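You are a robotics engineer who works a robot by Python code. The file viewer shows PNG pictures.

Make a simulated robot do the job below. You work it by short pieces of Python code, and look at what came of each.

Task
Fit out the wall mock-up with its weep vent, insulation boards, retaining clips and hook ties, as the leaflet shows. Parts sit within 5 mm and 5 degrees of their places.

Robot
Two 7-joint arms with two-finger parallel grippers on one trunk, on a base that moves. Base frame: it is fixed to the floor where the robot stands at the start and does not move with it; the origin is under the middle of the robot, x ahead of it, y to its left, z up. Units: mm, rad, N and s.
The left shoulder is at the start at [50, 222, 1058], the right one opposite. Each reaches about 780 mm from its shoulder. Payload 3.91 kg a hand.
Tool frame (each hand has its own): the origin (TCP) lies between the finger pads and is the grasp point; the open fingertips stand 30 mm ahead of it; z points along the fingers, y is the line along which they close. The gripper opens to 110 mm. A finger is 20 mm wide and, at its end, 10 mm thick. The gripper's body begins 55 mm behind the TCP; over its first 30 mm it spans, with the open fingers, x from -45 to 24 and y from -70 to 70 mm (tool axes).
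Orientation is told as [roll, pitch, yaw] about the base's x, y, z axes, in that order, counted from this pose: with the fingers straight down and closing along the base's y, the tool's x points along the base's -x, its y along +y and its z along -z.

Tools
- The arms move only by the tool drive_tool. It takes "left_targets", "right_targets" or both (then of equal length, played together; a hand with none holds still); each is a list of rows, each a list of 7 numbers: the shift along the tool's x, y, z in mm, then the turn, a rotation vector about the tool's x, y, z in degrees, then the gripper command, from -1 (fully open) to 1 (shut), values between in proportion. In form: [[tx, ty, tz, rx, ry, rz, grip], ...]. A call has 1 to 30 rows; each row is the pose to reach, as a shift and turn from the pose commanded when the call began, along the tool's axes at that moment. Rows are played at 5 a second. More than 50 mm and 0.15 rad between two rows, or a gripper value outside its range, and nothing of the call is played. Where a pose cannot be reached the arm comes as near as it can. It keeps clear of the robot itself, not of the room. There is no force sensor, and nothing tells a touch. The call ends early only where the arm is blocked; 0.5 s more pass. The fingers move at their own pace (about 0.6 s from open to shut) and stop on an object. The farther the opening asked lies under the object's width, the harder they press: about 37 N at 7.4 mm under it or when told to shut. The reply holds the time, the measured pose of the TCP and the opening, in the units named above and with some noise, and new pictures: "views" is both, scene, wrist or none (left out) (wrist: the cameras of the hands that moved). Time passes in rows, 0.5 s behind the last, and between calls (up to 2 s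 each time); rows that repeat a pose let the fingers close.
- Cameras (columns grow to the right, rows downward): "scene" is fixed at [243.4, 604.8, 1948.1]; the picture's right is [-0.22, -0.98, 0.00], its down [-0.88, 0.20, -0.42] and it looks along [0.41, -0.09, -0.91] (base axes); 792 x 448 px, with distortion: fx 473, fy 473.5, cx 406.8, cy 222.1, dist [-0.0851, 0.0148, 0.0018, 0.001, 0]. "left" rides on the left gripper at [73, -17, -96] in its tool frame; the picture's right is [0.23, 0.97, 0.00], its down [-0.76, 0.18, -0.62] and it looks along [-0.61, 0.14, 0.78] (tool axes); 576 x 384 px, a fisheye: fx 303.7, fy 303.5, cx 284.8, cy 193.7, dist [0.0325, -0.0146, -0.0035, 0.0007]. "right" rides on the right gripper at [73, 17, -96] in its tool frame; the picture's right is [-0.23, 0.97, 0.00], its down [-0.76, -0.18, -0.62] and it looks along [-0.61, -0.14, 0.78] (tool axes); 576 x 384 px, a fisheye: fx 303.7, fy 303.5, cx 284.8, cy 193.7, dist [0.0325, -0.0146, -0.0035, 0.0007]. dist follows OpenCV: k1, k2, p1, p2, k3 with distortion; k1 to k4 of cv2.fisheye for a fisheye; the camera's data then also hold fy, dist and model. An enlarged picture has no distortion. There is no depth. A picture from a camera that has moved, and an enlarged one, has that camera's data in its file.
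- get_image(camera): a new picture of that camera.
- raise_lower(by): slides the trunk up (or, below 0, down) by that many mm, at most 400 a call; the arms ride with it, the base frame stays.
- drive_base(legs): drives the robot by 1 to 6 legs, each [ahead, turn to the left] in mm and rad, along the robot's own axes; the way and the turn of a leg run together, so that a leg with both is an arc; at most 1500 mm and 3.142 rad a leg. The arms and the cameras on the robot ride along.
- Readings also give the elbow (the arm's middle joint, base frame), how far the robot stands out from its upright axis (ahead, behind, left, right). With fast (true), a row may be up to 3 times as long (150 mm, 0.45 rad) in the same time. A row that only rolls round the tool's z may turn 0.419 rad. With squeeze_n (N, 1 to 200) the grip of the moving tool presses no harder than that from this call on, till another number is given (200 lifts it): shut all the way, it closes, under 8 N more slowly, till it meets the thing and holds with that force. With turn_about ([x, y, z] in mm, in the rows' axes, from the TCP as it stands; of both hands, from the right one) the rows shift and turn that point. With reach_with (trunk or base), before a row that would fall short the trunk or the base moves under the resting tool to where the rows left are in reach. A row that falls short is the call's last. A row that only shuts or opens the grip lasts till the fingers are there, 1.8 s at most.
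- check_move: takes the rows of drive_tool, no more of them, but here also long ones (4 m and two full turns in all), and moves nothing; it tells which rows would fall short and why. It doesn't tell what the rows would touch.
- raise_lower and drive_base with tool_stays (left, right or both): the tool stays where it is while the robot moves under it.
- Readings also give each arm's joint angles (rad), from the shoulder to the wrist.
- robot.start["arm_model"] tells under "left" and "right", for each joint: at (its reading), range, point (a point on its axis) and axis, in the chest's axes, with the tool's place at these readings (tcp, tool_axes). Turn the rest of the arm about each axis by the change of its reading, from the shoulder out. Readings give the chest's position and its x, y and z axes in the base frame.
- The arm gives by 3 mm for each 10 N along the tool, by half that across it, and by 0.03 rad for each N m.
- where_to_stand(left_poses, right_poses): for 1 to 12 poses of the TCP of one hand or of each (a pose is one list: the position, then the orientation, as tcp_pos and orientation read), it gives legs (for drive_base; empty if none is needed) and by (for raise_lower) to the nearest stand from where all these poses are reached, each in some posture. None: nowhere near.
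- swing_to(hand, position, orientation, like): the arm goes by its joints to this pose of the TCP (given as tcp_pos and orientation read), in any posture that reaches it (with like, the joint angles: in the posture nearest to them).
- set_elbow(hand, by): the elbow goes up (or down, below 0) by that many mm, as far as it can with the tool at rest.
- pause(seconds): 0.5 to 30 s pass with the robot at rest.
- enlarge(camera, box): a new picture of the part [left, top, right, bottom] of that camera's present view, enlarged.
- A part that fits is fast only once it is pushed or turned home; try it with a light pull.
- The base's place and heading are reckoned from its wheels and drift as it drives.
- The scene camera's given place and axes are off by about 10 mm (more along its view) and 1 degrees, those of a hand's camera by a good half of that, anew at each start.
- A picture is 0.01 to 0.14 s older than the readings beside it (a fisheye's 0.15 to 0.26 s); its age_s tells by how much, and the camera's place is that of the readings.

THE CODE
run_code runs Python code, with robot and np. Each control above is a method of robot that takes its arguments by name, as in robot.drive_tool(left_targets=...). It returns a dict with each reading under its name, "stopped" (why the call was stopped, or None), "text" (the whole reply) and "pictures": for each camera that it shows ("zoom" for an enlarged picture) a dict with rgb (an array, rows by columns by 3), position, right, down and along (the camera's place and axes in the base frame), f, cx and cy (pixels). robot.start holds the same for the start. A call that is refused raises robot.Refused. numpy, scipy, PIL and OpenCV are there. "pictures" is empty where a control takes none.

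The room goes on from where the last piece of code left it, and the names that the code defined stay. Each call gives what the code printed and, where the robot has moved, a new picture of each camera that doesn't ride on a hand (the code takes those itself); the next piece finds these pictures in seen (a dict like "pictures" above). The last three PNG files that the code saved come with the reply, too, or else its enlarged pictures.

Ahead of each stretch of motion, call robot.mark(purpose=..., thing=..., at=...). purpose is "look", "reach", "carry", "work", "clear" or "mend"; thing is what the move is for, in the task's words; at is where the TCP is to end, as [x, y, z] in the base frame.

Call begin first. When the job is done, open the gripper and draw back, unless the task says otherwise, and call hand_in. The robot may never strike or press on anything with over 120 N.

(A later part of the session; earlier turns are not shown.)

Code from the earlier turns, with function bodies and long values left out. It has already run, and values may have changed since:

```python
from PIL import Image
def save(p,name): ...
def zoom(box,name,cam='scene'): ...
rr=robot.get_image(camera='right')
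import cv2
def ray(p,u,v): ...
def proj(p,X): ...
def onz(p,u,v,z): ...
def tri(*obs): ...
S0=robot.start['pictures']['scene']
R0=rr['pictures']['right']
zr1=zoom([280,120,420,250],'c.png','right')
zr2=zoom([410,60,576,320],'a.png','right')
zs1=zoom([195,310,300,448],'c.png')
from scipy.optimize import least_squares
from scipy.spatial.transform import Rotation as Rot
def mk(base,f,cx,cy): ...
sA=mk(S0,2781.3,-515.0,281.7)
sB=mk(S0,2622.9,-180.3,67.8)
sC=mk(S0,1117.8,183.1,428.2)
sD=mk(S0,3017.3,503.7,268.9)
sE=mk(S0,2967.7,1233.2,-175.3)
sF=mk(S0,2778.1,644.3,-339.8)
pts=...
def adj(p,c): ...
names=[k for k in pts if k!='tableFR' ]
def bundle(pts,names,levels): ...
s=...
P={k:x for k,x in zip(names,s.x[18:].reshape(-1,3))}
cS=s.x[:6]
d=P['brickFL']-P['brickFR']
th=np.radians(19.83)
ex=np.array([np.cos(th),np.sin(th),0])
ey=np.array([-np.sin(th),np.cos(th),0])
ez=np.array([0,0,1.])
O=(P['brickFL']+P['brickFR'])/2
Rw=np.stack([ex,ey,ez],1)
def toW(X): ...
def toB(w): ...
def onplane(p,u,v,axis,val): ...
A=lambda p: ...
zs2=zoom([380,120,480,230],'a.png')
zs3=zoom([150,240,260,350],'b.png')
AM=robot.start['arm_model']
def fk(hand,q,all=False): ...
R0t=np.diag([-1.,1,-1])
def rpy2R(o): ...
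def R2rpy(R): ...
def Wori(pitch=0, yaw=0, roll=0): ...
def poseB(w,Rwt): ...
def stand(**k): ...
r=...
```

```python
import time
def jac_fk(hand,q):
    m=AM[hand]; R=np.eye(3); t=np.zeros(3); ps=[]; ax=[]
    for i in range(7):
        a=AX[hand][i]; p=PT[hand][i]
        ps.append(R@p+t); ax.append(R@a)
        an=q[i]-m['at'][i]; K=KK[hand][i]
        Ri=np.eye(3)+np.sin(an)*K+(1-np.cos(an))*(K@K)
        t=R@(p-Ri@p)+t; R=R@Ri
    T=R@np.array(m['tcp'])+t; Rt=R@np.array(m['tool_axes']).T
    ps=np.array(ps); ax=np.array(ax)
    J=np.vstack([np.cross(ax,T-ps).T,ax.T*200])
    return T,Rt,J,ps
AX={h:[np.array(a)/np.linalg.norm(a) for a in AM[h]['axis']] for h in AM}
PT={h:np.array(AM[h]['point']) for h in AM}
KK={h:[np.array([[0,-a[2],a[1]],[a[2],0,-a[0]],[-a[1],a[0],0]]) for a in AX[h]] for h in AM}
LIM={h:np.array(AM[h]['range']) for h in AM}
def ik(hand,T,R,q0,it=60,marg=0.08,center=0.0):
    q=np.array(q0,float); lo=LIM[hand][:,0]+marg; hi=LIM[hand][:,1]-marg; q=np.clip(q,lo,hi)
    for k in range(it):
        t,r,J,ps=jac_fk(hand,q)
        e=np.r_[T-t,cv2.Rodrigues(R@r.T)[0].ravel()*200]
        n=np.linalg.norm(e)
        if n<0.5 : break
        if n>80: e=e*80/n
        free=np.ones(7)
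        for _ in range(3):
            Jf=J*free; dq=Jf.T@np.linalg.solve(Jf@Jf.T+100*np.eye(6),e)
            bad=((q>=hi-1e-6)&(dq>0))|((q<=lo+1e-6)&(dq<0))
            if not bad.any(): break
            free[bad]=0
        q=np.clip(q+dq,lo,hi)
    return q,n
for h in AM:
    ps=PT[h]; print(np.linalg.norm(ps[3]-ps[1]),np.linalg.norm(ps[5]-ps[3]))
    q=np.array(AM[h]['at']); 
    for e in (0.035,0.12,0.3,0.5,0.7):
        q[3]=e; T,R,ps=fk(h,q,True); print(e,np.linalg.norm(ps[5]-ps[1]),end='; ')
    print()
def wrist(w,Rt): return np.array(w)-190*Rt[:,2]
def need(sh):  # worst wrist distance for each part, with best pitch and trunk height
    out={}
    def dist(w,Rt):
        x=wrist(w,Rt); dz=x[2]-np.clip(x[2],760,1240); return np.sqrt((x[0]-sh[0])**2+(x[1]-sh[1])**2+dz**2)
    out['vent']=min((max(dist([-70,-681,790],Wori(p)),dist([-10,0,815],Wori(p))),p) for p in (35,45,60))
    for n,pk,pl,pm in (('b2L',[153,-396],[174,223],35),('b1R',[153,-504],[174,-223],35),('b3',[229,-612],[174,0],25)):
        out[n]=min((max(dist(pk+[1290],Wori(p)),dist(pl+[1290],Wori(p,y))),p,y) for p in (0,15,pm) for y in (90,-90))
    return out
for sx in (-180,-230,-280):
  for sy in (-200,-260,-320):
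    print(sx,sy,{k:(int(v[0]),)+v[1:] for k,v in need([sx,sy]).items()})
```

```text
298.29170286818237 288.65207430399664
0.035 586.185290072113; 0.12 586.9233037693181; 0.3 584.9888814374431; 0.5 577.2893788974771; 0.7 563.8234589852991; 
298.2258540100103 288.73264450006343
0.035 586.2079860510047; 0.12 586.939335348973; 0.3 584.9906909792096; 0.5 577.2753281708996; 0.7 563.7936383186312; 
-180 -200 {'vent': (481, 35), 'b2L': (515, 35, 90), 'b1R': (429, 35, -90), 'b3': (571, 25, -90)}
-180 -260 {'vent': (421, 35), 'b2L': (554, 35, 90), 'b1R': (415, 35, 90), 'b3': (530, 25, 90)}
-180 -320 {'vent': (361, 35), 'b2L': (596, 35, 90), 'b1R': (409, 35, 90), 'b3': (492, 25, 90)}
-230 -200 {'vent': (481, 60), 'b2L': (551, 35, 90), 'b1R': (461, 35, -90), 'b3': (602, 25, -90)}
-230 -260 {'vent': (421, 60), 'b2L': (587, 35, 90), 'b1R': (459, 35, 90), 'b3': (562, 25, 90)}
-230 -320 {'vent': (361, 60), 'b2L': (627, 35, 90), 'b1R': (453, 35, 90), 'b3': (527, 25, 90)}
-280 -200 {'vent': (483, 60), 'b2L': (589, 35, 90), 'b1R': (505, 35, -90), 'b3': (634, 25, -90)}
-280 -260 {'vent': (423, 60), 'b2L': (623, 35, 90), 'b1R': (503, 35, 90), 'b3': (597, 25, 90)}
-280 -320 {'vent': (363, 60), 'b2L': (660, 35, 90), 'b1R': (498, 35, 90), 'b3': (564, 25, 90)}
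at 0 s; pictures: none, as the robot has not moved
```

```python
rng=np.random.default_rng(0)
def Rz(a): return Rot.from_euler('z',a,degrees=True).as_matrix()
def toChest(w,Rt,st,zc): 
    Rb=Rz(st[2]); return Rb.T@(np.array(w,float)-[st[0],st[1],zc]),Rb.T@Rt
seeds=[np.array(AM['right']['at']),np.array([0.2,1.2,0,1.2,0,0.5,0]),np.array([1.2,1.2,-1.2,1.2,0,0.9,-1.0]),np.array([-0.5,1.0,0.8,1.2,-0.5,0.5,0]),np.array([0.2,2.0,0.3,1.5,2.3,-1.7,0.5])]
def feas(w,Rt,st,zcs=(1240,1120,1000),hand='right'):
    out=[]
    for zc in zcs:
        T,R=toChest(w,Rt,st,zc); ok=0
        if np.linalg.norm(T-190*R[:,2]-PT[hand][1])<572:
            for s0 in seeds:
                q,n=ik(hand,T,R,s0,it=40,marg=0.12)
                if n<1: ok+=1
        out.append(ok)
    return ''.join(map(str,out))
tasks={'vP':([-70,-681,790],Wori(45)),'vI':([-100,0,815],Wori(45)),'vE':([-20,0,815],Wori(45)),
'b1':([153,-396,1008],Wori(25)),'b1u':([153,-396,1270],Wori(25)),'b2u':([153,-504,1290],Wori(25)),'b3':([229,-612,1008],Wori(20)),'b3u':([229,-612,1100],Wori(20)),
'Lu':([174,223,1290],Wori(25,90)),'Ld':([174,223,1037],Wori(25,90)),'Cu':([174,0,1290],Wori(20,90)),'Ru':([174,-223,1290],Wori(25,90)),'Rd':([174,-223,1037],Wori(25,90)),
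'cP':([-100,-600,785],Wori(40)),'cL':([120,150,990],Wori(40)),'cR':([120,-150,990],Wori(40)),'tP':([-60,-506,790],Wori(15)),'tL':([55,150,980],Wori(15))}
t0=time.time()
for st in [(-400,-250,60),(-400,-250,77),(-400,-300,90),(-400,-150,60),(-400,-100,90),(-400,-450,90),(-400,-300,45),(-400,-300,110)]:
    print(st,' '.join(k+':'+feas(*v,st) for k,v in tasks.items()))
print(time.time()-t0)
print('pole',onplane(A(S0),552,190,2,0), [onplane(A(S0),650,2,2,z) for z in (900,1100,1300)],[onplane(A(S0),560,170,2,z) for z in (0,200,400)])
```

```text
(-400, -250, 60) vP:442 vI:442 vE:542 b1:553 b1u:320 b2u:000 b3:231 b3u:311 Lu:000 Ld:000 Cu:440 Ru:240 Rd:442 cP:120 cL:443 cR:503 tP:000 tL:422
(-400, -250, 77) vP:100 vI:442 vE:553 b1:400 b1u:000 b2u:110 b3:300 b3u:200 Lu:400 Ld:244 Cu:440 Ru:220 Rd:522 cP:100 cL:455 cR:000 tP:221 tL:444
(-400, -300, 90) vP:200 vI:442 vE:553 b1:401 b1u:110 b2u:100 b3:311 b3u:110 Lu:000 Ld:444 Cu:240 Ru:200 Rd:402 cP:200 cL:555 cR:000 tP:221 tL:555
(-400, -150, 60) vP:332 vI:440 vE:550 b1:322 b1u:200 b2u:000 b3:331 b3u:310 Lu:100 Ld:241 Cu:440 Ru:220 Rd:542 cP:443 cL:444 cR:000 tP:424 tL:325
(-400, -100, 90) vP:000 vI:500 vE:500 b1:220 b1u:000 b2u:100 b3:000 b3u:000 Lu:240 Ld:442 Cu:200 Ru:000 Rd:110 cP:000 cL:552 cR:000 tP:421 tL:543
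(-400, -450, 90) vP:100 vI:442 vE:544 b1:200 b1u:000 b2u:110 b3:201 b3u:011 Lu:000 Ld:000 Cu:400 Ru:220 Rd:542 cP:000 cL:000 cR:552 tP:000 tL:000
(-400, -300, 45) vP:313 vI:422 vE:442 b1:551 b1u:230 b2u:320 b3:553 b3u:531 Lu:000 Ld:000 Cu:100 Ru:440 Rd:444 cP:110 cL:000 cR:445 tP:300 tL:000
(-400, -300, 110) vP:010 vI:400 vE:550 b1:320 b1u:000 b2u:000 b3:000 b3u:000 Lu:300 Ld:333 Cu:100 Ru:000 Rd:210 cP:300 cL:553 cR:000 tP:220 tL:542
38.44376063346863
pole [  220.36 -1119.43     0.  ] [array([  344.92, -1329.87,   900.  ]), array([  225.42, -1066.11,  1100.  ]), array([ 105.91, -802.36, 1300.  ])] [array([  282.82, -1225.67,     0.  ]), array([  224.83, -1094.31,   200.  ]), array([ 166.85, -962.96,  400.  ])]
at 0 s; pictures: none, as the robot has not moved
```

```python
def axes0(hand):
    q=np.zeros(7); T,R,J,ps=jac_fk(hand,q); return T,R,(J[3:].T/200),ps
T0,Rt0,ax0,ps0=axes0('right'); print(T0,Rt0,ax0,ps0,sep='\n')
print(axes0('left')[2], axes0('left')[1])
```

```text
[  49.89 -222.18 -775.6 ]
[[-1. -0. -0.]
 [-0.  1.  0.]
 [ 0.  0. -1.]]
[[ 0. -1.  0.]
 [-1.  0.  0.]
 [-0.  0. -1.]
 [-0. -1. -0.]
 [-0.  0. -1.]
 [ 0. -1. -0.]
 [-0.  0. -1.]]
[[  50.   -157.8     0.  ]
 [  50.   -222.2     0.  ]
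 [  50.   -222.2   -89.32]
 [  69.91 -222.19 -297.56]
 [  49.92 -222.17 -389.76]
 [  49.89 -222.18 -585.6 ]
 [  49.89 -222.17 -640.6 ]]
[[ 0. -1.  0.]
 [ 1.  0. -0.]
 [ 0.  0.  1.]
 [-0. -1.  0.]
 [ 0.  0.  1.]
 [-0. -1. -0.]
 [ 0.  0.  1.]] [[-1.  0. -0.]
 [ 0.  1. -0.]
 [ 0. -0. -1.]]
at 0 s; pictures: none, as the robot has not moved
```

```python
E0=np.array([20,0,-297.56]); W0=np.array([-20,0,-288.04])
def Ry(a): c,s=np.cos(a),np.sin(a); return np.array([[c,0,s],[0,1,0],[-s,0,c]])
_q4=np.linspace(0.14,2.6,400); _d=np.array([np.linalg.norm(E0+Ry(-a)@W0) for a in _q4])
PH=np.linspace(-np.pi,np.pi,120,endpoint=False)
def aik(hand,T,R):
    sg=-1 if hand=='right' else 1
    S=np.array([50,sg*222.2,0]); w=T-190*R[:,2]-S; d=np.linalg.norm(w)
    if d>_d[0] or d<_d[-1]: return None
    q4=np.interp(-d,-_d,_q4); w0=E0+Ry(-q4)@W0; u=w/d; u0=w0/np.linalg.norm(w0)
    c=np.cross(u0,u); Ra=Rot.from_rotvec(c/max(np.linalg.norm(c),1e-9)*np.arctan2(np.linalg.norm(c),u0@u)).as_matrix()
    Rs=Rot.from_rotvec(PH[:,None]*u).as_matrix()@Ra
    el=Rs@E0+S
    # Rs=Ry(a)Rx(b)Rz(c)
    b=np.arcsin(np.clip(-Rs[:,1,2],-1,1)); a=np.arctan2(Rs[:,0,2],Rs[:,2,2]); c=np.arctan2(Rs[:,1,0],Rs[:,1,1])
    Rr=np.transpose(Rs@Ry(-q4),(0,2,1))@(R@R0t)
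    e=np.arccos(np.clip(Rr[:,2,2],-1,1)); f=np.arctan2(Rr[:,1,2],Rr[:,0,2]); g=np.arctan2(Rr[:,2,1],-Rr[:,2,0])
    wrap=lambda x:(x+np.pi)%(2*np.pi)-np.pi
    Q=[]
    for (a_,b_,c_) in ((a,b,c),(a+np.pi,np.pi-b,c+np.pi)):
        for (f_,e_,g_) in ((f,e,g),(f+np.pi,-e,g+np.pi)):
            Q.append(np.stack([wrap(-a_),wrap(sg*b_),wrap(sg*c_),np.full_like(a,q4),wrap(sg*f_),-e_,wrap(sg*g_)],1))
    Q=np.array(Q); L=LIM[hand]
    mg=np.minimum(Q-L[:,0],L[:,1]-Q); mg[:,:,3]=np.minimum(mg[:,:,3],q4-0.3)
    return Q,mg.min(2),el
q=np.array(AM['right']['at']); T,R=fk('right',q); Q,mg,el=aik('right',T,R); i=np.unravel_index(np.argmin(np.linalg.norm(Q-q,axis=2)),mg.shape); print(Q[i],q,i)
def best(w,Rt,st,zcs=(1240,1160,1080,1000),hand='right'):
    b=(-1,0)
    for zc in zcs:
        o=aik(hand,*toChest(w,Rt,st,zc))
        if o is not None and o[1].max()>b[0]: b=(o[1].max(),zc)
    return b
for st in [(-400,-250,60),(-400,-250,77),(-400,-300,90),(-400,-150,60),(-400,-100,90),(-400,-450,90),(-400,-300,45),(-430,-250,70),(-400,-200,45),(-400,-400,30)]:
    print(st,' '.join(k+':%d'%(100*best(*v,st)[0]) for k,v in tasks.items()))
```

```text
[ 2.    0.22 -1.29  1.38 -1.19  1.99 -1.84] [ 1.99  0.22 -1.27  1.38 -1.21  2.01 -1.84] (np.int64(1), np.int64(28))
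(-400, -250, 60) vP:44 vI:36 vE:40 b1:39 b1u:44 b2u:53 b3:88 b3u:71 Lu:-100 Ld:6 Cu:44 Ru:46 Rd:57 cP:48 cL:56 cR:23 tP:42 tL:65
(-400, -250, 77) vP:36 vI:31 vE:42 b1:45 b1u:50 b2u:33 b3:64 b3u:37 Lu:32 Ld:76 Cu:48 Ru:33 Rd:52 cP:34 cL:50 cR:7 tP:59 tL:62
(-400, -300, 90) vP:35 vI:32 vE:40 b1:47 b1u:49 b2u:12 b3:66 b3u:44 Lu:28 Ld:73 Cu:47 Ru:29 Rd:54 cP:29 cL:50 cR:8 tP:53 tL:60
(-400, -150, 60) vP:43 vI:40 vE:49 b1:55 b1u:56 b2u:40 b3:74 b3u:56 Lu:51 Ld:88 Cu:49 Ru:33 Rd:59 cP:47 cL:49 cR:6 tP:68 tL:62
(-400, -100, 90) vP:-100 vI:30 vE:29 b1:54 b1u:11 b2u:19 b3:-100 b3u:-100 Lu:49 Ld:67 Cu:35 Ru:0 Rd:31 cP:7 cL:30 cR:8 tP:38 tL:36
(-400, -450, 90) vP:25 vI:45 vE:52 b1:34 b1u:52 b2u:51 b3:76 b3u:61 Lu:-100 Ld:-100 Cu:56 Ru:41 Rd:59 cP:26 cL:18 cR:39 tP:28 tL:14
(-400, -300, 45) vP:56 vI:27 vE:41 b1:44 b1u:45 b2u:36 b3:82 b3u:82 Lu:-100 Ld:-100 Cu:31 Ru:50 Rd:74 cP:54 cL:-100 cR:49 tP:29 tL:-100
(-430, -250, 70) vP:41 vI:35 vE:44 b1:51 b1u:56 b2u:45 b3:77 b3u:59 Lu:-100 Ld:35 Cu:47 Ru:36 Rd:64 cP:43 cL:56 cR:21 tP:54 tL:65
(-400, -200, 45) vP:65 vI:36 vE:42 b1:41 b1u:38 b2u:56 b3:82 b3u:81 Lu:-100 Ld:-100 Cu:51 Ru:50 Rd:67 cP:65 cL:54 cR:30 tP:36 tL:56
(-400, -400, 30) vP:46 vI:-31 vE:-23 b1:58 b1u:44 b2u:44 b3:80 b3u:74 Lu:-100 Ld:-100 Cu:-100 Ru:56 Rd:90 cP:35 cL:-100 cR:51 tP:33 tL:-100
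at 0 s; pictures: none, as the robot has not moved
```

```python
print(proj(S0,[[293,0,0],[293,0,300],[293,-250,0],[293,-250,300],[293,250,0],[293,250,300],[200,0,700],[100,0,700]]))
def endW(legs,st=(0,0,0)):
    x,y,h=st
    for a,t in legs:
        if abs(t)<1e-6: x+=a*np.cos(h); y+=a*np.sin(h)
        else: x+=a/t*(np.sin(h+t)-np.sin(h)); y+=a/t*(-np.cos(h+t)+np.cos(h)); h+=t
    w=toW([x,y,0]); return np.array([w[0],w[1],np.degrees(h-th)])
for hand in ('right','left'):
  for X in (250,350,400,450,500,550,600):
    r=robot.where_to_stand(**{hand+'_poses':[poseB([X,-200,1150],Wori(70,0))]})
    print(hand,X,endW(r['legs']) if r['legs'] else r['legs'],r['by'])
```

```text
[[553.14 389.94]
 [578.14 380.86]
 [610.98 374.51]
 [644.76 362.83]
 [492.89 405.49]
 [507.98 399.13]
 [642.32 398.31]
 [657.91 439.01]]
right 250 [-302.54 -177.93  -19.83] 0.0
right 350 [-277.42 -106.86   -4.82] 0.0
right 400 [-277.42 -106.86   10.19] 0.0
right 450 [-347.84  -81.55   40.22] 0.0
right 500 [-328.11 -248.17   70.12] 0.0
right 550 [-328.11 -248.17   70.12] 0.0
right 600 [-328.11 -248.17   70.12] 0.0
left 250 [-475.07 -434.43  -19.83] 0.0
left 350 [-379.12 -389.03  -19.83] 0.0
left 400 [-308.53 -414.79  -19.83] 0.0
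left 450 [-328.11 -248.17  -34.84] 0.0
left 500 [-328.11 -248.17  -49.85] 0.0
left 550 [-328.11 -248.17  -79.88] 0.0
left 600 [-328.11 -248.17  -79.88] 0.0
at 0 s; pictures: scene
```

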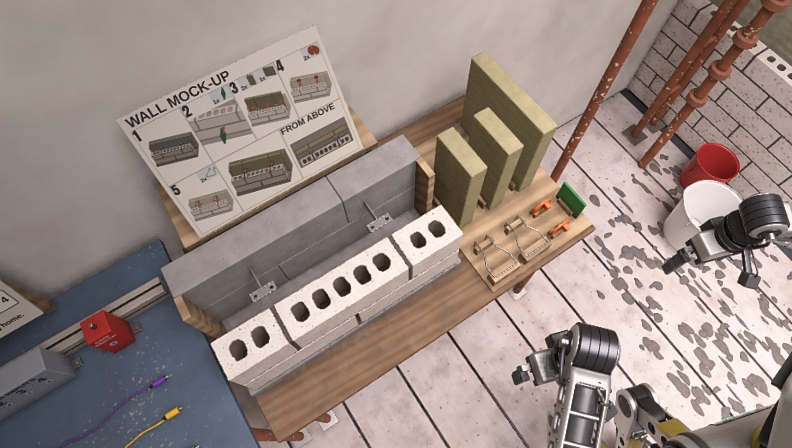

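```python
CAM=np.array([73,17,-96.])
def score(w,Rt,st,zcs=(1240,1160),br=(1,)):
    b=-1
    for zc in zcs:
        T,R=toChest(w,Rt,st,zc); wr=T-190*R[:,2]; cam=T+R@CAM
        clear=min(np.hypot(*wr[:2])-200,np.hypot(*cam[:2])-180)/100
        o=aik('right',T,R)
        if o is None: continue
        Q,mg,el=o; ok=(np.hypot(el[:,0],el[:,1])>220)&((el[:,2]+zc>1075)|((el@Rz(st[2]).T)[:,0]+st[0]<-80))
        m=np.where(ok,mg[list(br)].max(0),-1).max()
        b=max(b,min(m,clear))
    return b
jobs={'vent':([[-70,-681,790],[-70,-681,830]],[[-105,0,815],[-20,0,815]],(35,45),(0,)),
'bL':([[153,-396,1008],[153,-396,1290]],[[174,223,1290],[174,223,1037]],(15,30),(90,)),
'bR':([[153,-504,1008],[153,-504,1290]],[[174,-223,1290],[174,-223,1037]],(15,30),(90,)),
'bC':([[229,-612,1008],[229,-612,1290]],[[174,0,1290],[174,0,1037]],(10,20),(90,)),
'cR':([[-100,-600,785]],[[120,-150,990]],(30,40),(0,)),'cL':([[-30,-600,785]],[[120,150,990]],(30,40),(0,)),
'tR':([[-60,-506,790]],[[55,-150,980]],(0,20),(0,)),'tL':([[-60,-396,790]],[[55,150,980]],(0,20),(0,))}
res=[]; t0=time.time()
for x in (-360,-400,-440):
 for y in (-100,-150,-200,-250,-300):
  for h in (30,45,60,75):
    st=(x,y,h); sc={}
    for k,(pk,pl,ps_,ys) in jobs.items():
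        sc[k]=max((min([score(w,Wori(p),st) for w in pk]+[score(w,Wori(p,yw),st) for w in pl]),p) for p in ps_ for yw in ys)
    res.append((min(v[0] for v in sc.values()),min(v[0] for k,v in sc.items() if k!='bL'),st,sc))
for key in (0,1):
  for r_ in sorted(res,key=lambda r:-r[key])[:8]: print(r_[2],' '.join('%s:%d/%d'%(k,100*v[0],v[1]) for k,v in r_[3].items()))
  print()
print(time.time()-t0)
```

```text
(-400, -200, 60) vent:35/35 bL:23/30 bR:40/15 bC:27/20 cR:12/30 cL:58/30 tR:20/0 tL:22/20
(-360, -150, 45) vent:9/35 bL:17/30 bR:31/30 bC:12/20 cR:8/30 cL:59/30 tR:16/0 tL:23/20
(-360, -200, 60) vent:34/35 bL:10/30 bR:31/30 bC:21/20 cR:1/30 cL:56/30 tR:7/0 tL:28/20
(-360, -300, 75) vent:29/35 bL:0/30 bR:34/15 bC:20/20 cR:7/30 cL:46/30 tR:13/0 tL:15/20
(-400, -100, 45) vent:11/35 bL:37/30 bR:38/15 bC:-1/20 cR:14/30 cL:60/30 tR:23/0 tL:27/0
(-360, -150, 60) vent:9/35 bL:18/15 bR:37/15 bC:0/20 cR:-7/30 cL:54/30 tR:0/0 tL:41/0
(-360, -250, 75) vent:30/35 bL:15/15 bR:35/15 bC:-13/20 cR:-3/30 cL:46/30 tR:3/0 tL:29/0
(-360, -100, 45) vent:-23/35 bL:25/30 bR:32/15 bC:15/20 cR:1/30 cL:57/30 tR:9/0 tL:40/20

(-400, -150, 30) vent:38/35 bL:-100/30 bR:45/30 bC:38/20 cR:42/30 cL:34/40 tR:38/0 tL:31/0
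(-440, -200, 45) vent:43/35 bL:-100/30 bR:40/15 bC:35/20 cR:44/30 cL:56/30 tR:38/0 tL:31/0
(-440, -250, 60) vent:44/35 bL:-100/30 bR:42/15 bC:33/20 cR:35/30 cL:58/30 tR:43/0 tL:25/0
(-400, -200, 45) vent:40/35 bL:-100/30 bR:34/30 bC:25/20 cR:31/30 cL:56/30 tR:29/0 tL:24/0
(-400, -150, 45) vent:34/35 bL:-100/30 bR:35/15 bC:24/20 cR:21/30 cL:62/30 tR:29/0 tL:23/0
(-440, -200, 60) vent:40/35 bL:-100/30 bR:39/15 bC:19/20 cR:25/30 cL:63/30 tR:34/0 tL:21/0
(-400, -250, 60) vent:41/35 bL:-100/30 bR:35/30 bC:25/20 cR:23/30 cL:57/30 tR:30/0 tL:19/0
(-400, -300, 60) vent:46/35 bL:-100/30 bR:32/15 bC:23/20 cR:35/30 cL:46/40 tR:26/20 tL:15/0

7.40954065322876
at 0 s; pictures: none, as the robot has not moved
```

```python
vpath=[[-75,-681,785],[-90,-681,850],[-110,-550,860],[-110,-400,860],[-110,-250,830],[-105,-120,820],[-105,0,820],[-25,0,820]]
for st in [(-510,-290,35),(-530,-280,37),(-500,-265,38),(-540,-290,38),(-560,-300,40)]:
  for zc in (1120,1180,1235):
    print(st,zc,[[int(100*score(w,Wori(p),st,zcs=(zc,))) for w in vpath] for p in (40,50)])
# clips
for n,(s_,r_) in {'c1 tab top front':((437,323),(283,230)),'c2 tab':((327,193),(348,340))}.items():
    print(n,toW(tri((A(sA),*s_),(adj(zr1,s.x[12:18]),*r_))[0]))
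print('leaflet bottom',[onplane(A(S0),u,v,2,1000) for u,v in [(199,240),(362,151)]])
print('inner leaf',[onplane(A(zs2),u,v,2,999) for u,v in [(286,60),(357,152),(44,332)]],[onplane(A(zs3),u,v,2,999) for u,v in [(216,115),(268,236),(303,221),(309,326),(340,312)]])
```

```text
(-510, -290, 35) 1120 [[45, 29, -100, -100, 17, 43, 36, 45], [47, 30, -100, -100, 19, 33, 30, 39]]
(-510, -290, 35) 1180 [[46, 41, 4, -3, 31, 44, 33, 39], [43, 44, 7, 0, 35, 39, 27, 32]]
(-510, -290, 35) 1235 [[43, 49, 21, 4, 35, 38, 28, 31], [65, 49, 25, 19, 52, 43, 20, 24]]
(-530, -280, 37) 1120 [[53, 37, -3, -100, 15, 43, 44, 53], [54, 37, -3, -100, 16, 33, 37, 46]]
(-530, -280, 37) 1180 [[46, 49, 10, -12, 29, 42, 42, 47], [45, 51, 12, 1, 33, 42, 34, 40]]
(-530, -280, 37) 1235 [[47, 50, 25, -3, 32, 35, 36, 39], [64, 45, 24, 20, 50, 45, 28, 33]]
(-500, -265, 38) 1120 [[53, 38, -5, -100, 5, 39, 43, 54], [55, 39, -3, -100, 8, 28, 34, 46]]
(-500, -265, 38) 1180 [[56, 49, 8, -7, 20, 39, 44, 51], [57, 52, 12, -3, 25, 41, 35, 43]]
(-500, -265, 38) 1235 [[45, 60, 24, 5, 37, 36, 39, 45], [66, 53, 29, 16, 43, 48, 30, 36]]
(-540, -290, 38) 1120 [[52, 36, -3, -100, 18, 44, 45, 53], [53, 36, -3, -100, 19, 35, 39, 47]]
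(-540, -290, 38) 1180 [[44, 48, 10, -10, 29, 43, 42, 47], [43, 50, 12, 3, 35, 42, 35, 40]]
(-540, -290, 38) 1235 [[45, 48, 21, -4, 29, 36, 36, 38], [64, 43, 30, 21, 49, 43, 28, 32]]
(-560, -300, 40) 1120 [[54, 38, 0, -100, 22, 45, 49, 55], [55, 38, -1, -100, 23, 37, 42, 49]]
(-560, -300, 40) 1180 [[44, 50, 12, -12, 26, 44, 45, 48], [43, 51, 14, 6, 38, 41, 38, 42]]
(-560, -300, 40) 1235 [[46, 48, 17, -7, 28, 39, 38, 39], [61, 43, 29, 20, 47, 43, 30, 32]]
c1 tab top front [ -97.22 -602.09  787.8 ]
c2 tab [ -18.78 -603.59  785.3 ]
leaflet bottom [array([ 292.29,  215.17, 1000.  ]), array([ 291.46, -204.9 , 1000.  ])]
inner leaf [array([ 278.36, -312.93,  999.  ]), array([ 201.55, -312.29,  999.  ]), array([199.2 , -99.71, 999.  ])] [array([277.52, 313.2 , 999.  ]), array([199.36, 314.85, 999.  ]), array([196.99, 296.62, 999.  ]), array([143.31, 315.03, 999.  ]), array([141.42, 299.07, 999.  ])]
at 0 s; pictures: none, as the robot has not moved
```

```python
print(rr.keys(), rr['text'])
cams=[robot.get_image(camera='right')['pictures']['right'] for i in range(8)]
print(np.array([np.r_[c['position'],np.array(c['along'])*1000,np.array(c['right'])*1000] for c in cams]))
from scipy.spatial.transform import Slerp
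from scipy.interpolate import CubicSpline, PchipInterpolator
ST={'T':np.array(robot.start['right_tcp_pos'],float),'R':rpy2R(robot.start['right_orientation']),'g':-1.0}
def upd(r):
    ST['T']=np.array(r['right_tcp_pos'],float); ST['R']=rpy2R(r['right_orientation']); ST['q']=np.array(r['right_joint angles']); ST['r']=r
def curW(): return toW(ST['T']),Rw.T@ST['R']
def ang(Rt):
    e=Rot.from_matrix(Rt@R0t.T).as_euler('xyz',degrees=True); return np.array([-e[1],e[2],e[0]])  # pitch,yaw,roll
def report(r):
    w,R=curW(); print('W',w,'pitch,yaw,roll',ang(R),'width',r['right_width'],'q',np.array(r['right_joint angles']),'elbowW',toW(r['right_elbow']),'chest z',r['chest position'][2],'stopped',r['stopped'])
def G(mm): return float(np.clip(1-mm/55,-1,1))
def plan(way,v=40,wmax=0.12,g=None,gspan=(0,1),start=None,hold=0):
    # way: list of (W position, W rotation); smooth eased path from the present pose
    w0,r0=start if start else curW()
    Ps=np.array([w0]+[np.array(a,float) for a,b in way]); Rs=Rot.from_matrix([r0]+[b for a,b in way])
    seg=[max(np.linalg.norm(Ps[i+1]-Ps[i])/v,(Rs[i].inv()*Rs[i+1]).magnitude()/wmax,1e-3) for i in range(len(way))]
    u=np.r_[0,np.cumsum(seg)]; pc=PchipInterpolator(u,Ps); sl=Slerp(u,Rs)
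    uu=np.linspace(0,u[-1],600); pp=pc(uu); rr_=sl(uu)
    ds=np.maximum(np.linalg.norm(np.diff(pp,axis=0),axis=1)/v,(rr_[:-1].inv()*rr_[1:]).magnitude()/wmax)+1e-9
    sc=np.r_[0,np.cumsum(ds)]; L=sc[-1]; n=int(np.ceil(L+1.5)) if L>0.5 else 1
    prof=np.minimum(1,np.minimum(np.arange(n)+0.8,np.arange(n)[::-1]+0.7)/2.2); prof=np.cumsum(prof)/prof.sum()
    us=np.clip(np.interp(prof*L,sc,uu),0,u[-1]); rows=[]; g0=ST['g']; g1=g0 if g is None else g; path=[]
    for k,x in enumerate(us):
        p=pc(x); R=sl([x])[0].as_matrix(); f=np.clip(((k+1)/n-gspan[0])/(gspan[1]-gspan[0]),0,1)
        rows.append(list(map(float,np.r_[r0.T@(p-w0),np.degrees(Rot.from_matrix(r0.T@R).as_rotvec()),g0+(g1-g0)*f]))); path.append((p,R))
    rows+= [rows[-1]]*hold
    ST['path']=path
    return rows
def chk(way,**k):
    rows=plan(way,**k); r=robot.check_move(right_targets=rows); print(len(rows),'rows:',r['text']); return rows
def go(way,purpose,thing,squeeze=None,**k):
    rows=plan(way,**k); assert len(rows)<=30,len(rows)
    robot.mark(purpose=purpose,thing=thing,at=[float(x) for x in toB(way[-1][0])])
    kw={} if squeeze is None else {'squeeze_n':squeeze}
    r=robot.drive_tool(right_targets=rows,**kw); ST['g']=rows[-1][6]; upd(r); report(r); return r
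chk([([-220,-660,960],Wori(30)),([-135,-681,830],Wori(45)),([-75,-681,785],Wori(45))])
```

```text
dict_keys(['stopped', 'text', 'taken', 'pictures']) taken
[[ 330.4   -8.5 1217.8  607.7 -143.  -781.2  227.   973.9   -1.6]
 [ 330.4   -8.5 1217.8  607.7 -143.  -781.2  227.   973.9   -1.6]
 [ 330.4   -8.5 1217.8  607.7 -143.  -781.2  227.   973.9   -1.6]
 [ 330.4   -8.5 1217.8  607.7 -143.  -781.2  227.   973.9   -1.6]
 [ 330.4   -8.5 1217.8  607.7 -143.  -781.2  227.   973.9   -1.6]
 [ 330.4   -8.5 1217.8  607.7 -143.  -781.2  227.   973.9   -1.6]
 [ 330.4   -8.5 1217.8  607.7 -143.  -781.2  227.   973.9   -1.6]
 [ 330.4   -8.5 1217.8  607.7 -143.  -781.2  227.   973.9   -1.6]]
13 rows: every row is in reach
at 0 s; pictures: scene
```

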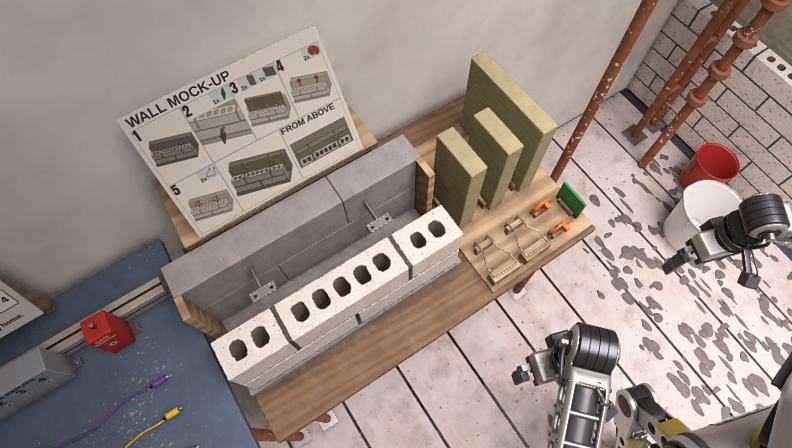

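```python
VIEWS={}
def shot(name,fn='a.png',scale=2):
    p=robot.get_image(camera='right')['pictures']['right']
    p['tcp']=(ST['T'].copy(),ST['R'].copy()); VIEWS[name]=p
    if fn: Image.fromarray(np.array(p['rgb'],dtype=np.uint8)).resize((576*scale,384*scale),Image.LANCZOS).save(fn)
    return p
R0['tcp']=(ST['T'].copy(),ST['R'].copy()); VIEWS['r0']=R0
r=go([([-240,-650,990],Wori(22,-8)),([-170,-681,875],Wori(40))],'reach','weep vent',g=G(45))
p=shot('v1')
```

```text
W [-170.28 -680.88  873.7 ] pitch,yaw,roll [39.82  0.22 -0.34] width 45.1 q [ 1.59  0.46 -1.72  1.53 -2.1   0.95 -2.21] elbowW [-517.46 -855.35 1062.  ] chest z 1056.5 stopped None
at 3 s; pictures: scene, a.png
```

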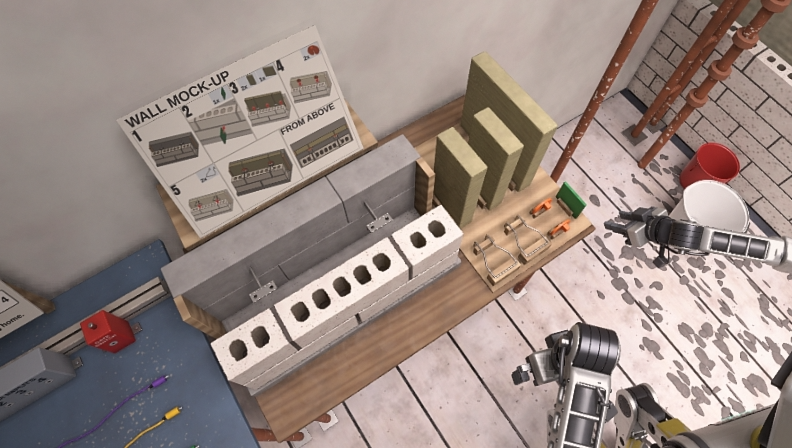

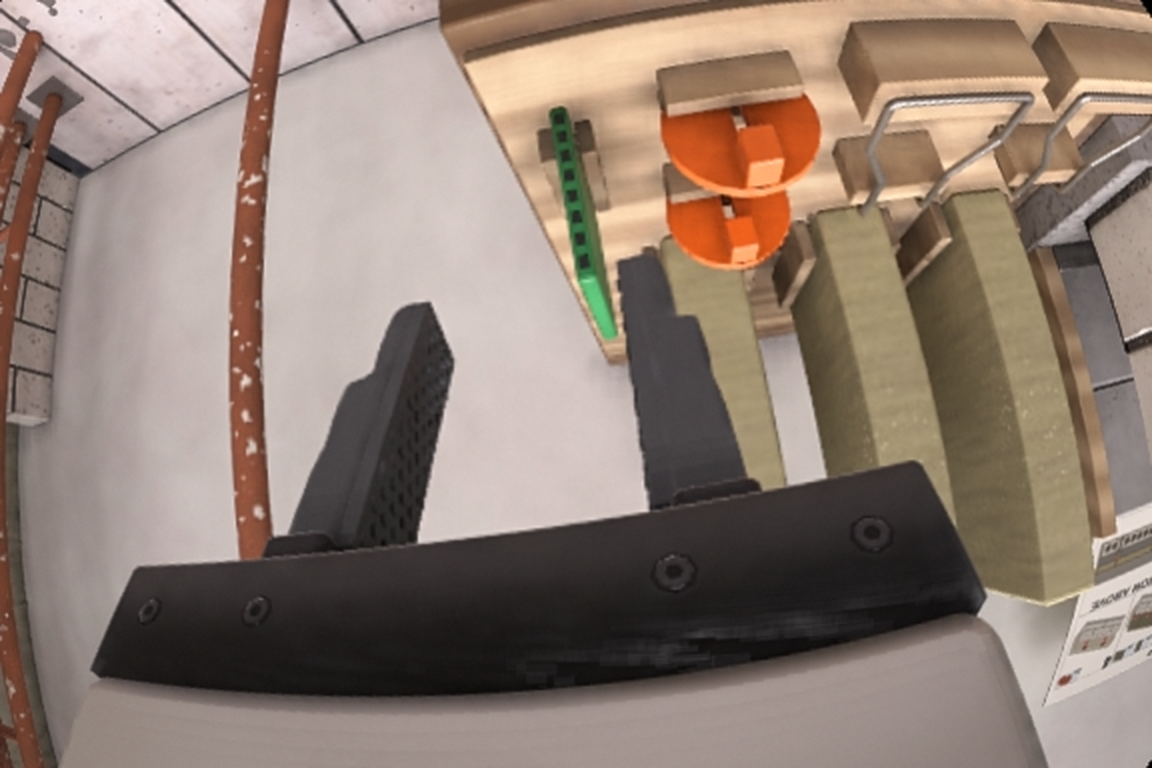

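```python
Z={}
def hz(name,box,fn,view=None):
    r=robot.enlarge(camera='right',box=box); p=r['pictures']['zoom']; p['tcp']=(ST['T'].copy(),ST['R'].copy()); p['view']=view or list(VIEWS)[-1]; Z[name]=p
    if fn: save(p,fn)
    print(name,r['text'],p['rgb'].shape); return p
hz('v1a',[210,0,420,190],'a.png'); hz('v1b',[400,0,576,180],'b.png'); hz('v1c',[170,110,370,260],'c.png')
```

```text
v1a 2.25 times; it has an f, cx and cy of its own (576, 576, 3)
v1b 0.90 times; it has an f, cx and cy of its own (576, 576, 3)
v1c 2.71 times; it has an f, cx and cy of its own (576, 576, 3)
at 3 s; pictures: a.png, b.png, c.png
```

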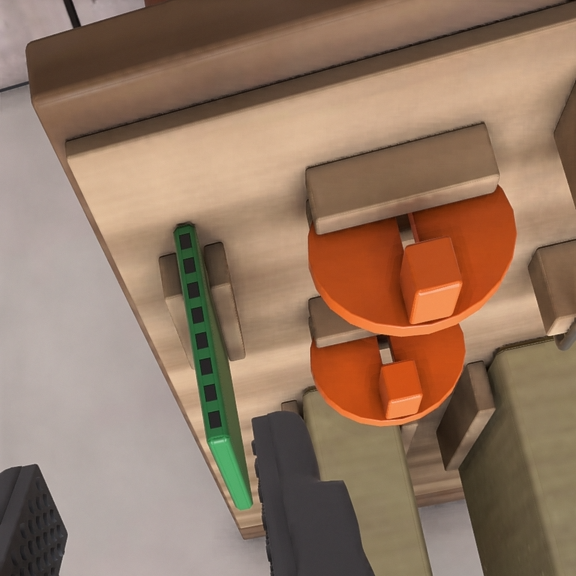

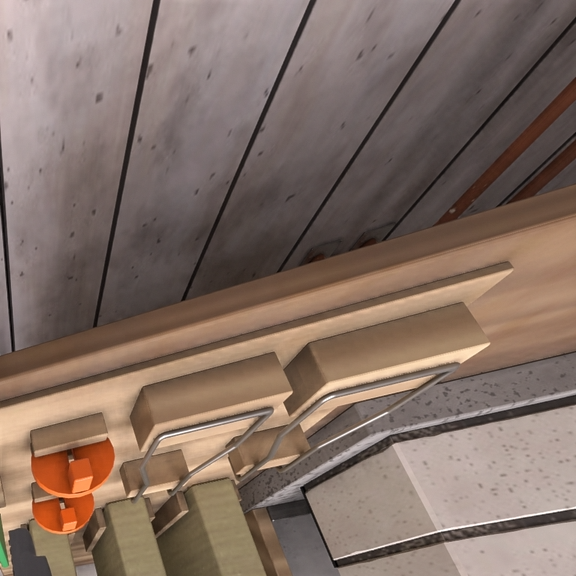

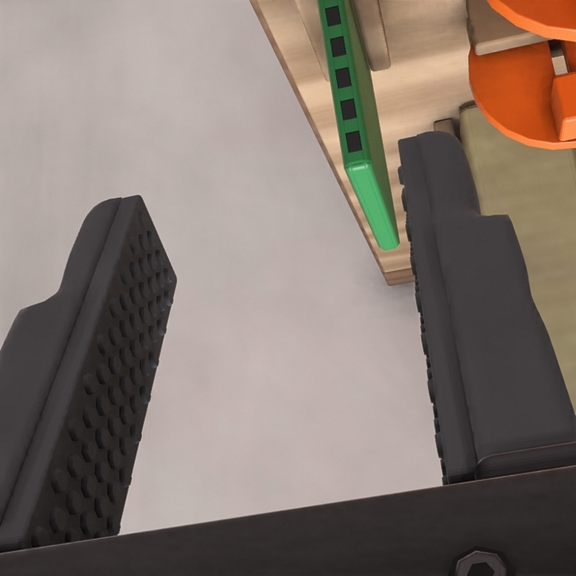

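```python
OBS=[]  # (kind, pic, stand, name, u, v, sigma_mm)
for p in (zr1,zr2): p['tcp']=R0['tcp']; p['view']='r0'
for k,v in pts.items():
    for c,p,u,vv in v:
        if k=='tableFR' and c=='s': continue
        OBS.append((c,p,0,k,u,vv,1.0))
def add(p,stand,sig=0.6,kind='r',**kw):
    if isinstance(p,str): p=Z[p]
    for k,(u,v) in kw.items(): OBS.append((kind,p,stand,k,u,v,sig))
add('v1a',0,tableFR=(33,103),trayFR=(68,157),ventTopNear=(219,441),ventTopFar=(244,506),ventBotNear=(184,227),c1tab=(437,289),c2tab=(403,399))
add(zr1,0,trayFR=(54,222),ventBotNear=(142,260),c1tab=(277,229),c2tab=(346,340))
add('v1b',0,sig=1.0,tie2R=(159,436),tie2L=(271,411),tie1R=(330,396),tie1L=(460,367),trayFL=(513,268))
add(sB,0,kind='s',sig=1.0,tie2R=(606,180))
add(sA,0,kind='s',sig=1.5,tableFR=(590,296),ventBotNear=(490,259))
FING=[(Z['v1c'],45.1,1,1,399,140),(Z['v1c'],45.1,-1,1,138,196),(Z['v1c'],45.1,-1,-1,177,280),(zr1,110.1,1,1,381,22),(zr1,110.1,1,-1,385,165),(R0,110.1,-1,1,160,166),(R0,110.1,-1,-1,174,189)]
LEVELS=[['brickFR','brickBR','brickFL'],['b1FR','b1FL','b1BR','b1BL'],['battenR_FR','battenR_FL','battenL_FL'],['tie1L','tie1R','tie2L','tie2R','tie1HookL','tie1HookR','tie2HookL','tie2HookR'],['ventTopNear','ventTopFar'],['trayFL','trayFR'],['tableFR','tableFL'],['c1tab','c2tab']]
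STANDS={0:np.zeros(3)}   # stand index -> odometry place (pivot)
def camfix(p,he,so=None,piv=None):
    Rc=np.stack([p['right'],p['down'],p['along']],1); q=dict(p)
    pos=np.array(p['position'])+Rc@he[:3]; Rn=Rc@cv2.Rodrigues(np.radians(he[3:6]))[0]
    if so is not None:
        Rs_=Rz(so[2]); pos=Rs_@(pos-piv)+piv+[so[0],so[1],0]; Rn=Rs_@Rn
    q['position']=pos; q['right'],q['down'],q['along']=Rn.T; return q
SOL={}
def solve(verbose=True):
    from collections import Counter
    cnt=Counter(o[3] for o in OBS); names=[k for k in cnt if cnt[k]>1]
    views=sorted({o[1]['view'] for o in OBS if o[0]=='r'}); ns=len(STANDS)-1
    obs=[o for o in OBS if o[3] in names]
    loc=[]
    for o in obs:
        p=o[1]; oo,d=ray(p,o[4],o[5]); loc.append(np.stack([p['right'],p['down'],p['along']])@d)
    X0=[SOL.get('X',{}).get(k) if k in SOL.get('X',{}) else tri(*[(cam(o[1],o[2]) if (o[0]=='r' and 'he' in SOL) else o[1],o[4],o[5]) for o in obs if o[3]==k])[0] for k in names]
    nv=len(views); i0=21+3*ns; i1=i0+6*nv; idx={k:i for i,k in enumerate(names)}
    def res(x,det=False):
        he=x[12:18]; X=x[i1:].reshape(-1,3); out=[]; cache={}; D=[]
        for o,l in zip(obs,loc):
            kind,p,st=o[:3]; key=(kind,p.get('view'))
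            if key not in cache:
                if kind=='s': q=adj(p,x[0:6])
                elif kind=='l': q=adj(p,x[6:12])
                else:
                    j=views.index(p['view']); q=camfix(p,he+x[i0+6*j:i0+6*j+6],x[21+3*(st-1):21+3*st] if st else None,STANDS[st])
                cache[key]=(q['position'],np.stack([q['right'],q['down'],q['along']]))
            pos,Rc=cache[key]; c=Rc@(X[idx[o[3]]]-pos); e=c-l*(c@l); out+=list(e/o[6]); D.append(np.linalg.norm(e))
        for p,w,sy,sx,u,v in FING:
            q=camfix(p,he); T,R=p['tcp']; oo,d=ray(q,u,v); c=T+R@[sx*(10+x[18]),sy*(w/2+x[19]),30+x[20]]-oo
            e=c-d*(c@d); out+=list(e/0.6); D.append(np.linalg.norm(e))
        if det: return D
        out+=list(x[0:3]/8)+list(x[3:6]/0.7)+list(x[6:9]/4)+list(x[9:12]/0.5)+list(x[12:15]/4)+list(x[15:18]/0.5)+list(x[18:21]/[1,1,0.7])
        out+=list((x[21:i0].reshape(-1,3)/[20,20,2]).ravel())+list((x[i0:i1].reshape(-1,6)/[.4,.4,.4,.08,.08,.08]).ravel())
        for g in LEVELS:
            z=np.array([X[idx[k],2] for k in g if k in idx]); 
            if len(z)>1: out+=list((z-z.mean())/0.7)
        return np.array(out)
    x0=np.r_[SOL.get('x21',np.zeros(21)),np.concatenate([SOL.get('so',{}).get(i,np.zeros(3)) for i in range(1,ns+1)]+[[]]),np.zeros(6*nv),np.array(X0).ravel()]
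    s=least_squares(res,x0,loss='soft_l1',max_nfev=25); x=s.x
    SOL.update(x21=x[:21],he=x[12:18],cS=x[:6],X={k:x[i1:].reshape(-1,3)[i] for k,i in idx.items()},so={i:x[21+3*(i-1):21+3*i] for i in range(1,ns+1)})
    D=res(x,True)
    if verbose:
        print('cost',s.cost,'scene',x[:6],'hand',x[12:18],'finger',x[18:21],'stands',SOL['so'])
        print('worst',[(o[0],o[1].get('view'),o[3],round(d,1)) for o,d in zip(obs,D) if d>1.5],'fing',np.array(D[len(obs):]))
def cam(p,st=0): return camfix(p,SOL['he'],SOL['so'].get(st) if st else None,STANDS[st])
t0=time.time(); solve(); print(time.time()-t0)
for k,v in SOL['X'].items(): print(k,toW(v))
```

```text
cost 79.08529149065436 scene [-7.81 14.43 14.28 -0.47  0.19 -0.7 ] hand [ 9.71 -6.27  1.07 -0.95  0.07 -0.22] finger [-0.68 -0.62  0.53] stands {}
worst [('r', 'r0', 'tableFR', np.float64(3.4)), ('r', 'r0', 'tie1L', np.float64(1.7)), ('r', 'r0', 'tie1HookR', np.float64(1.6)), ('r', 'r0', 'b1FR', np.float64(2.6)), ('r', 'r0', 'b1BR', np.float64(1.7)), ('r', 'r0', 'b1BL', np.float64(2.1)), ('r', 'r0', 'trayFR', np.float64(1.8)), ('s', None, 'tableFR', np.float64(5.1)), ('s', None, 'ventBotNear', np.float64(1.9))] fing [1.16 0.84 0.5  0.68 0.88 2.03 0.92]
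8.968257427215576
tableFR [-106.45 -718.3   697.09]
ventTopNear [ -62.86 -678.39  807.3 ]
ventTopFar [  25.07 -679.22  807.34]
tie1L [ -80.28 -354.39  757.08]
tie1R [ -80.79 -428.12  756.42]
tie1HookL [  29.24 -371.02  755.9 ]
tie1HookR [  29.52 -411.48  755.64]
tie2L [ -80.04 -464.68  756.65]
tie2HookL [  29.98 -481.09  756.24]
tie2HookR [  29.63 -521.35  756.2 ]
trayFL [-103.24 -337.88  713.49]
brickFR [  12.83 -287.43  950.36]
brickBR [ 103.14 -286.48  950.8 ]
brickFL [ 11.19 315.48 949.98]
tableFL [-121.27  332.92  703.09]
b1FR [ 101.37 -411.51 1018.67]
b1FL [  99.42 -363.85 1018.38]
b1BR [ 235.79 -409.96 1019.8 ]
b1BL [ 238.06 -364.33 1019.57]
battenR_FR [ 160.09 -304.32  999.28]
battenR_FL [ 161.59 -285.04  999.39]
battenL_FL [155.47 331.84 999.25]
plinthFR [   8.49 -307.81  743.  ]
trayFR [ -99.57 -710.34  713.37]
ventBotNear [ -61.34 -679.67  721.18]
c1tab [ -83.57 -602.58  780.35]
c2tab [  -2.59 -603.1   780.46]
tie2R [ -80.39 -540.02  756.29]
at 3 s; pictures: none, as the robot has not moved
```

```python
hz('v1d',[35,255,165,345],'a.png'); hz('v1e',[300,215,500,320],'b.png'); hz('v1f',[180,135,250,205],'c.png')
```

```text
v1d 2.47 times; it has an f, cx and cy of its own (576, 576, 3)
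v1e 2.22 times; it has an f, cx and cy of its own (576, 576, 3)
v1f 7.08 times; it has an f, cx and cy of its own (576, 576, 3)
at 3 s; pictures: a.png, b.png, c.png
```

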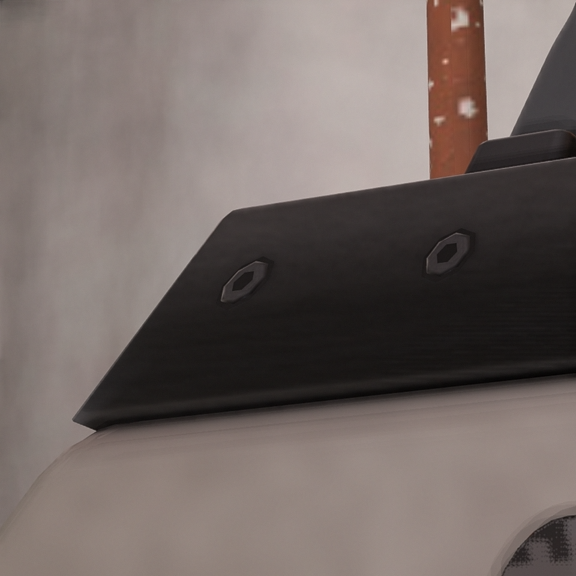

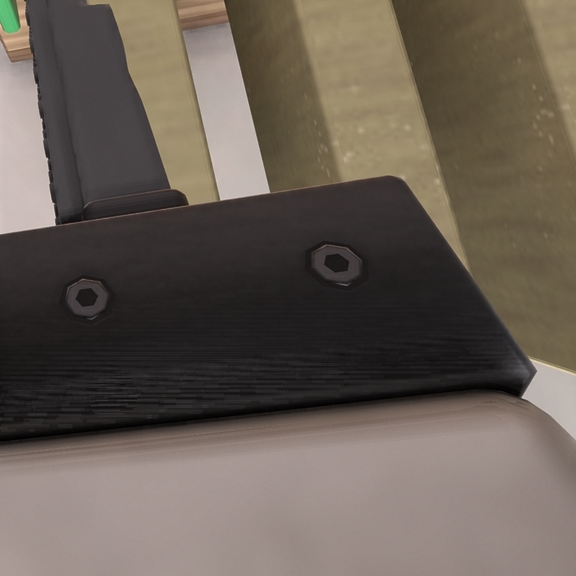

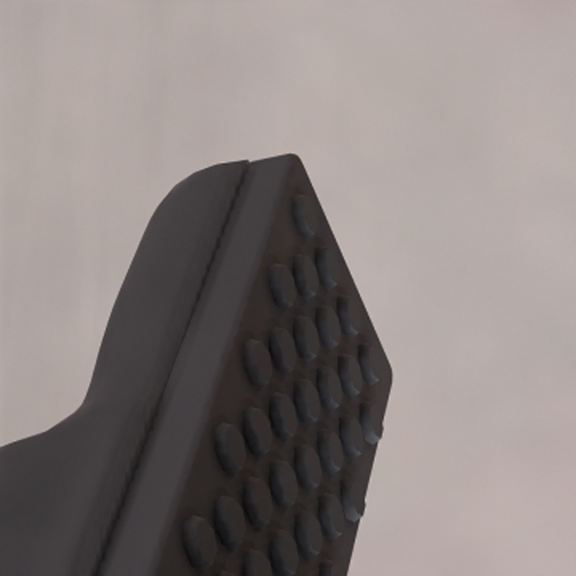

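```python
hz('v1g',[280,110,360,190],'a.png'); hz('v1h',[255,45,335,150],'b.png'); hz('v1i',[325,20,415,140],'c.png')
```

```text
v1g 6.88 times; it has an f, cx and cy of its own (576, 576, 3)
v1h 4.87 times; it has an f, cx and cy of its own (576, 576, 3)
v1i 3.77 times; it has an f, cx and cy of its own (576, 576, 3)
at 3 s; pictures: a.png, b.png, c.png
```

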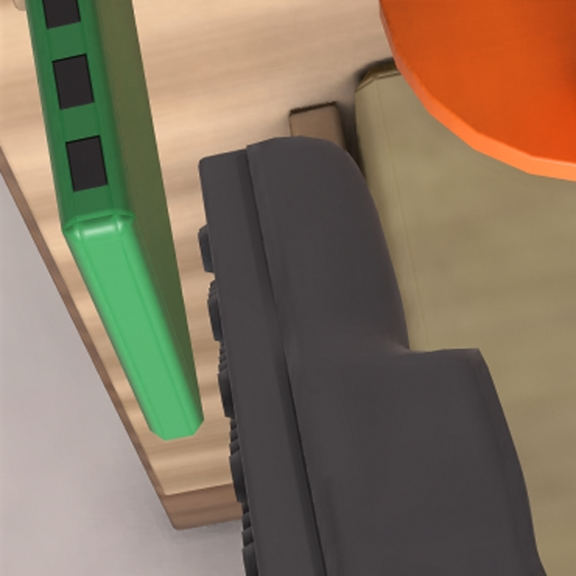

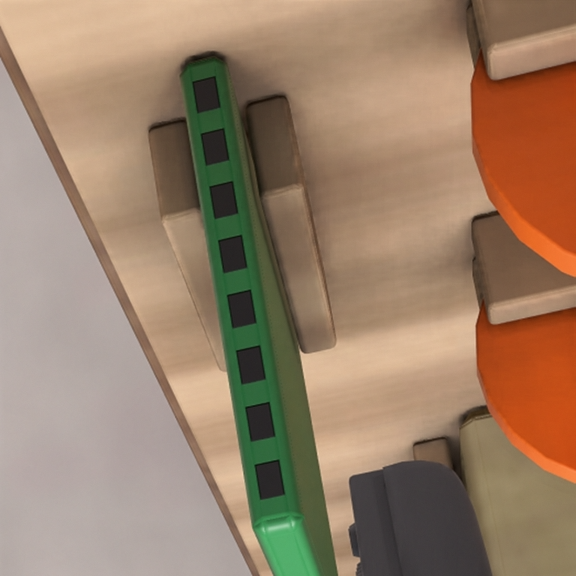

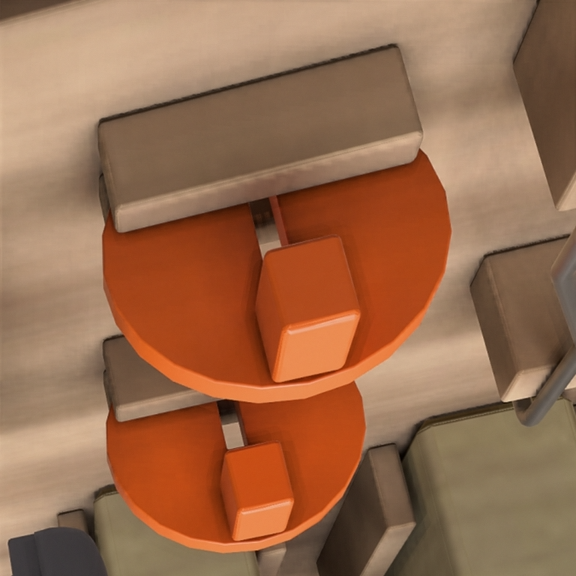

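```python
def gres(he,e,det=False):
    # e: y1,y2,zs,xs,yc,zc,dfx,dfy,dfz,xc
    out=[]
    F=[(Z['v1d'],[e[3],-e[1],e[2]],245,281,.15),(Z['v1d'],[e[3],-e[0],e[2]],448,253,.15),(Z['v1e'],[e[3],e[0],e[2]],87,298,.15),(Z['v1e'],[e[3],e[1],e[2]],336,263,.15),
       (Z['v1d'],[e[9],-e[4],e[5]],232,211,.3),(Z['v1e'],[e[9],e[4],e[5]],402,176,.3)]
    for p,w,sy,sx,u,v in FING: F.append((p,[sx*(10+e[6]),sy*(w/2+e[7]),30+e[8]],u,v,0.4 if p is not R0 else 1.0))
    D=[]
    for p,X,u,v,sg in F:
        if (id(p),u,v) not in RC: RC[(id(p),u,v)]=np.stack([p['right'],p['down'],p['along']])@ray(p,u,v)[1]
        l=RC[(id(p),u,v)]; c=MR.T@(np.array(X)-MP)-he[:3]; c=cv2.Rodrigues(np.radians(he[3:6]))[0].T@c
        d=c-l*(c@l); out+=list(d/sg); D.append(d)
    if det: return np.array(D)
    return out+[(e[3]-24)/1.0,(e[9]-24)/1.0,(e[5]+55)/1.0,e[6]/0.7,(e[7]-0.3)/0.6,e[8]/0.7]
RC={}
ms=[]
for p in (R0,VIEWS['v1']):
    T,R=p['tcp']; ms.append((R.T@(p['position']-T),R.T@np.stack([p['right'],p['down'],p['along']],1))); print(*ms[-1],sep='\n')
al=-np.array([73,17,-96.]); al/=np.linalg.norm(al); rt=np.array([-17,73,0.]); rt/=np.linalg.norm(rt); MR=np.stack([rt,np.cross(al,rt),al],1); MP=np.array([73,17,-96.]); print(MR, np.degrees(Rot.from_matrix(MR.T@ms[0][1]).as_rotvec()), np.degrees(Rot.from_matrix(MR.T@ms[1][1]).as_rotvec()))
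MR=Rot.from_matrix([m[1] for m in ms]).mean().as_matrix(); MP=np.mean([m[0] for m in ms],0)
FING=[(Z['v1g'],45.1,1,1,200,159),(Z['v1f'],45.1,-1,1,296,152),(Z['v1f'],45.1,-1,-1,394,376),(zr1,110.1,1,1,381,22),(zr1,110.1,1,-1,385,165),(R0,110.1,-1,1,160,166),(R0,110.1,-1,-1,174,189)]
s2=least_squares(lambda x:np.array(gres(x[:6],x[6:])+list(x[:3]/6)+list(x[3:6]/0.6)),np.r_[np.zeros(6),30,60,-62,24,70,-55,0,0,0,24])
print(s2.cost,s2.x); print(gres(s2.x[:6],s2.x[6:],True)); print('cam in tool',MP+MR@s2.x[:3]); print(np.sqrt(np.diag(np.linalg.inv(s2.jac.T@s2.jac))))
```

```text
[ 71.62  16.52 -96.38]
[[-0.23 -0.76 -0.61]
 [ 0.97 -0.17 -0.14]
 [ 0.   -0.62  0.78]]
[ 72.63  16.32 -96.85]
[[-0.23 -0.76 -0.61]
 [ 0.97 -0.18 -0.14]
 [-0.   -0.62  0.78]]
[[-0.23 -0.77 -0.6 ]
 [ 0.97 -0.18 -0.14]
 [ 0.   -0.62  0.79]] [-0.66 -0.09 -0.13] [-0.5   0.04  0.12]
6.146488214788038 [  8.25  -4.06  -4.35  -0.41   0.59   0.17  24.96  45.47 -63.94  24.03  54.92 -55.1   -0.23   0.68   0.06  22.94]
[[-0.02 -0.01 -0.02]
 [ 0.02  0.01  0.01]
 [ 0.02 -0.03  0.01]
 [-0.01  0.04  0.  ]
 [-0.1   0.02 -0.1 ]
 [-0.09 -0.06  0.07]
 [-0.02 -0.01  0.02]
 [ 0.17 -0.04  0.06]
 [ 0.13 -0.01  0.05]
 [ 0.03  0.17  0.04]
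 [ 0.07 -0.21 -0.05]
 [-0.31 -0.94 -0.24]
 [ 0.29  1.91  0.13]]
cam in tool [ 75.99  25.79 -97.49]
[0.65 1.07 1.17 0.41 0.25 0.13 0.46 0.79 0.89 0.7  0.9  0.8  0.21 0.33 0.64 0.67]
at 3 s; pictures: none, as the robot has not moved
```

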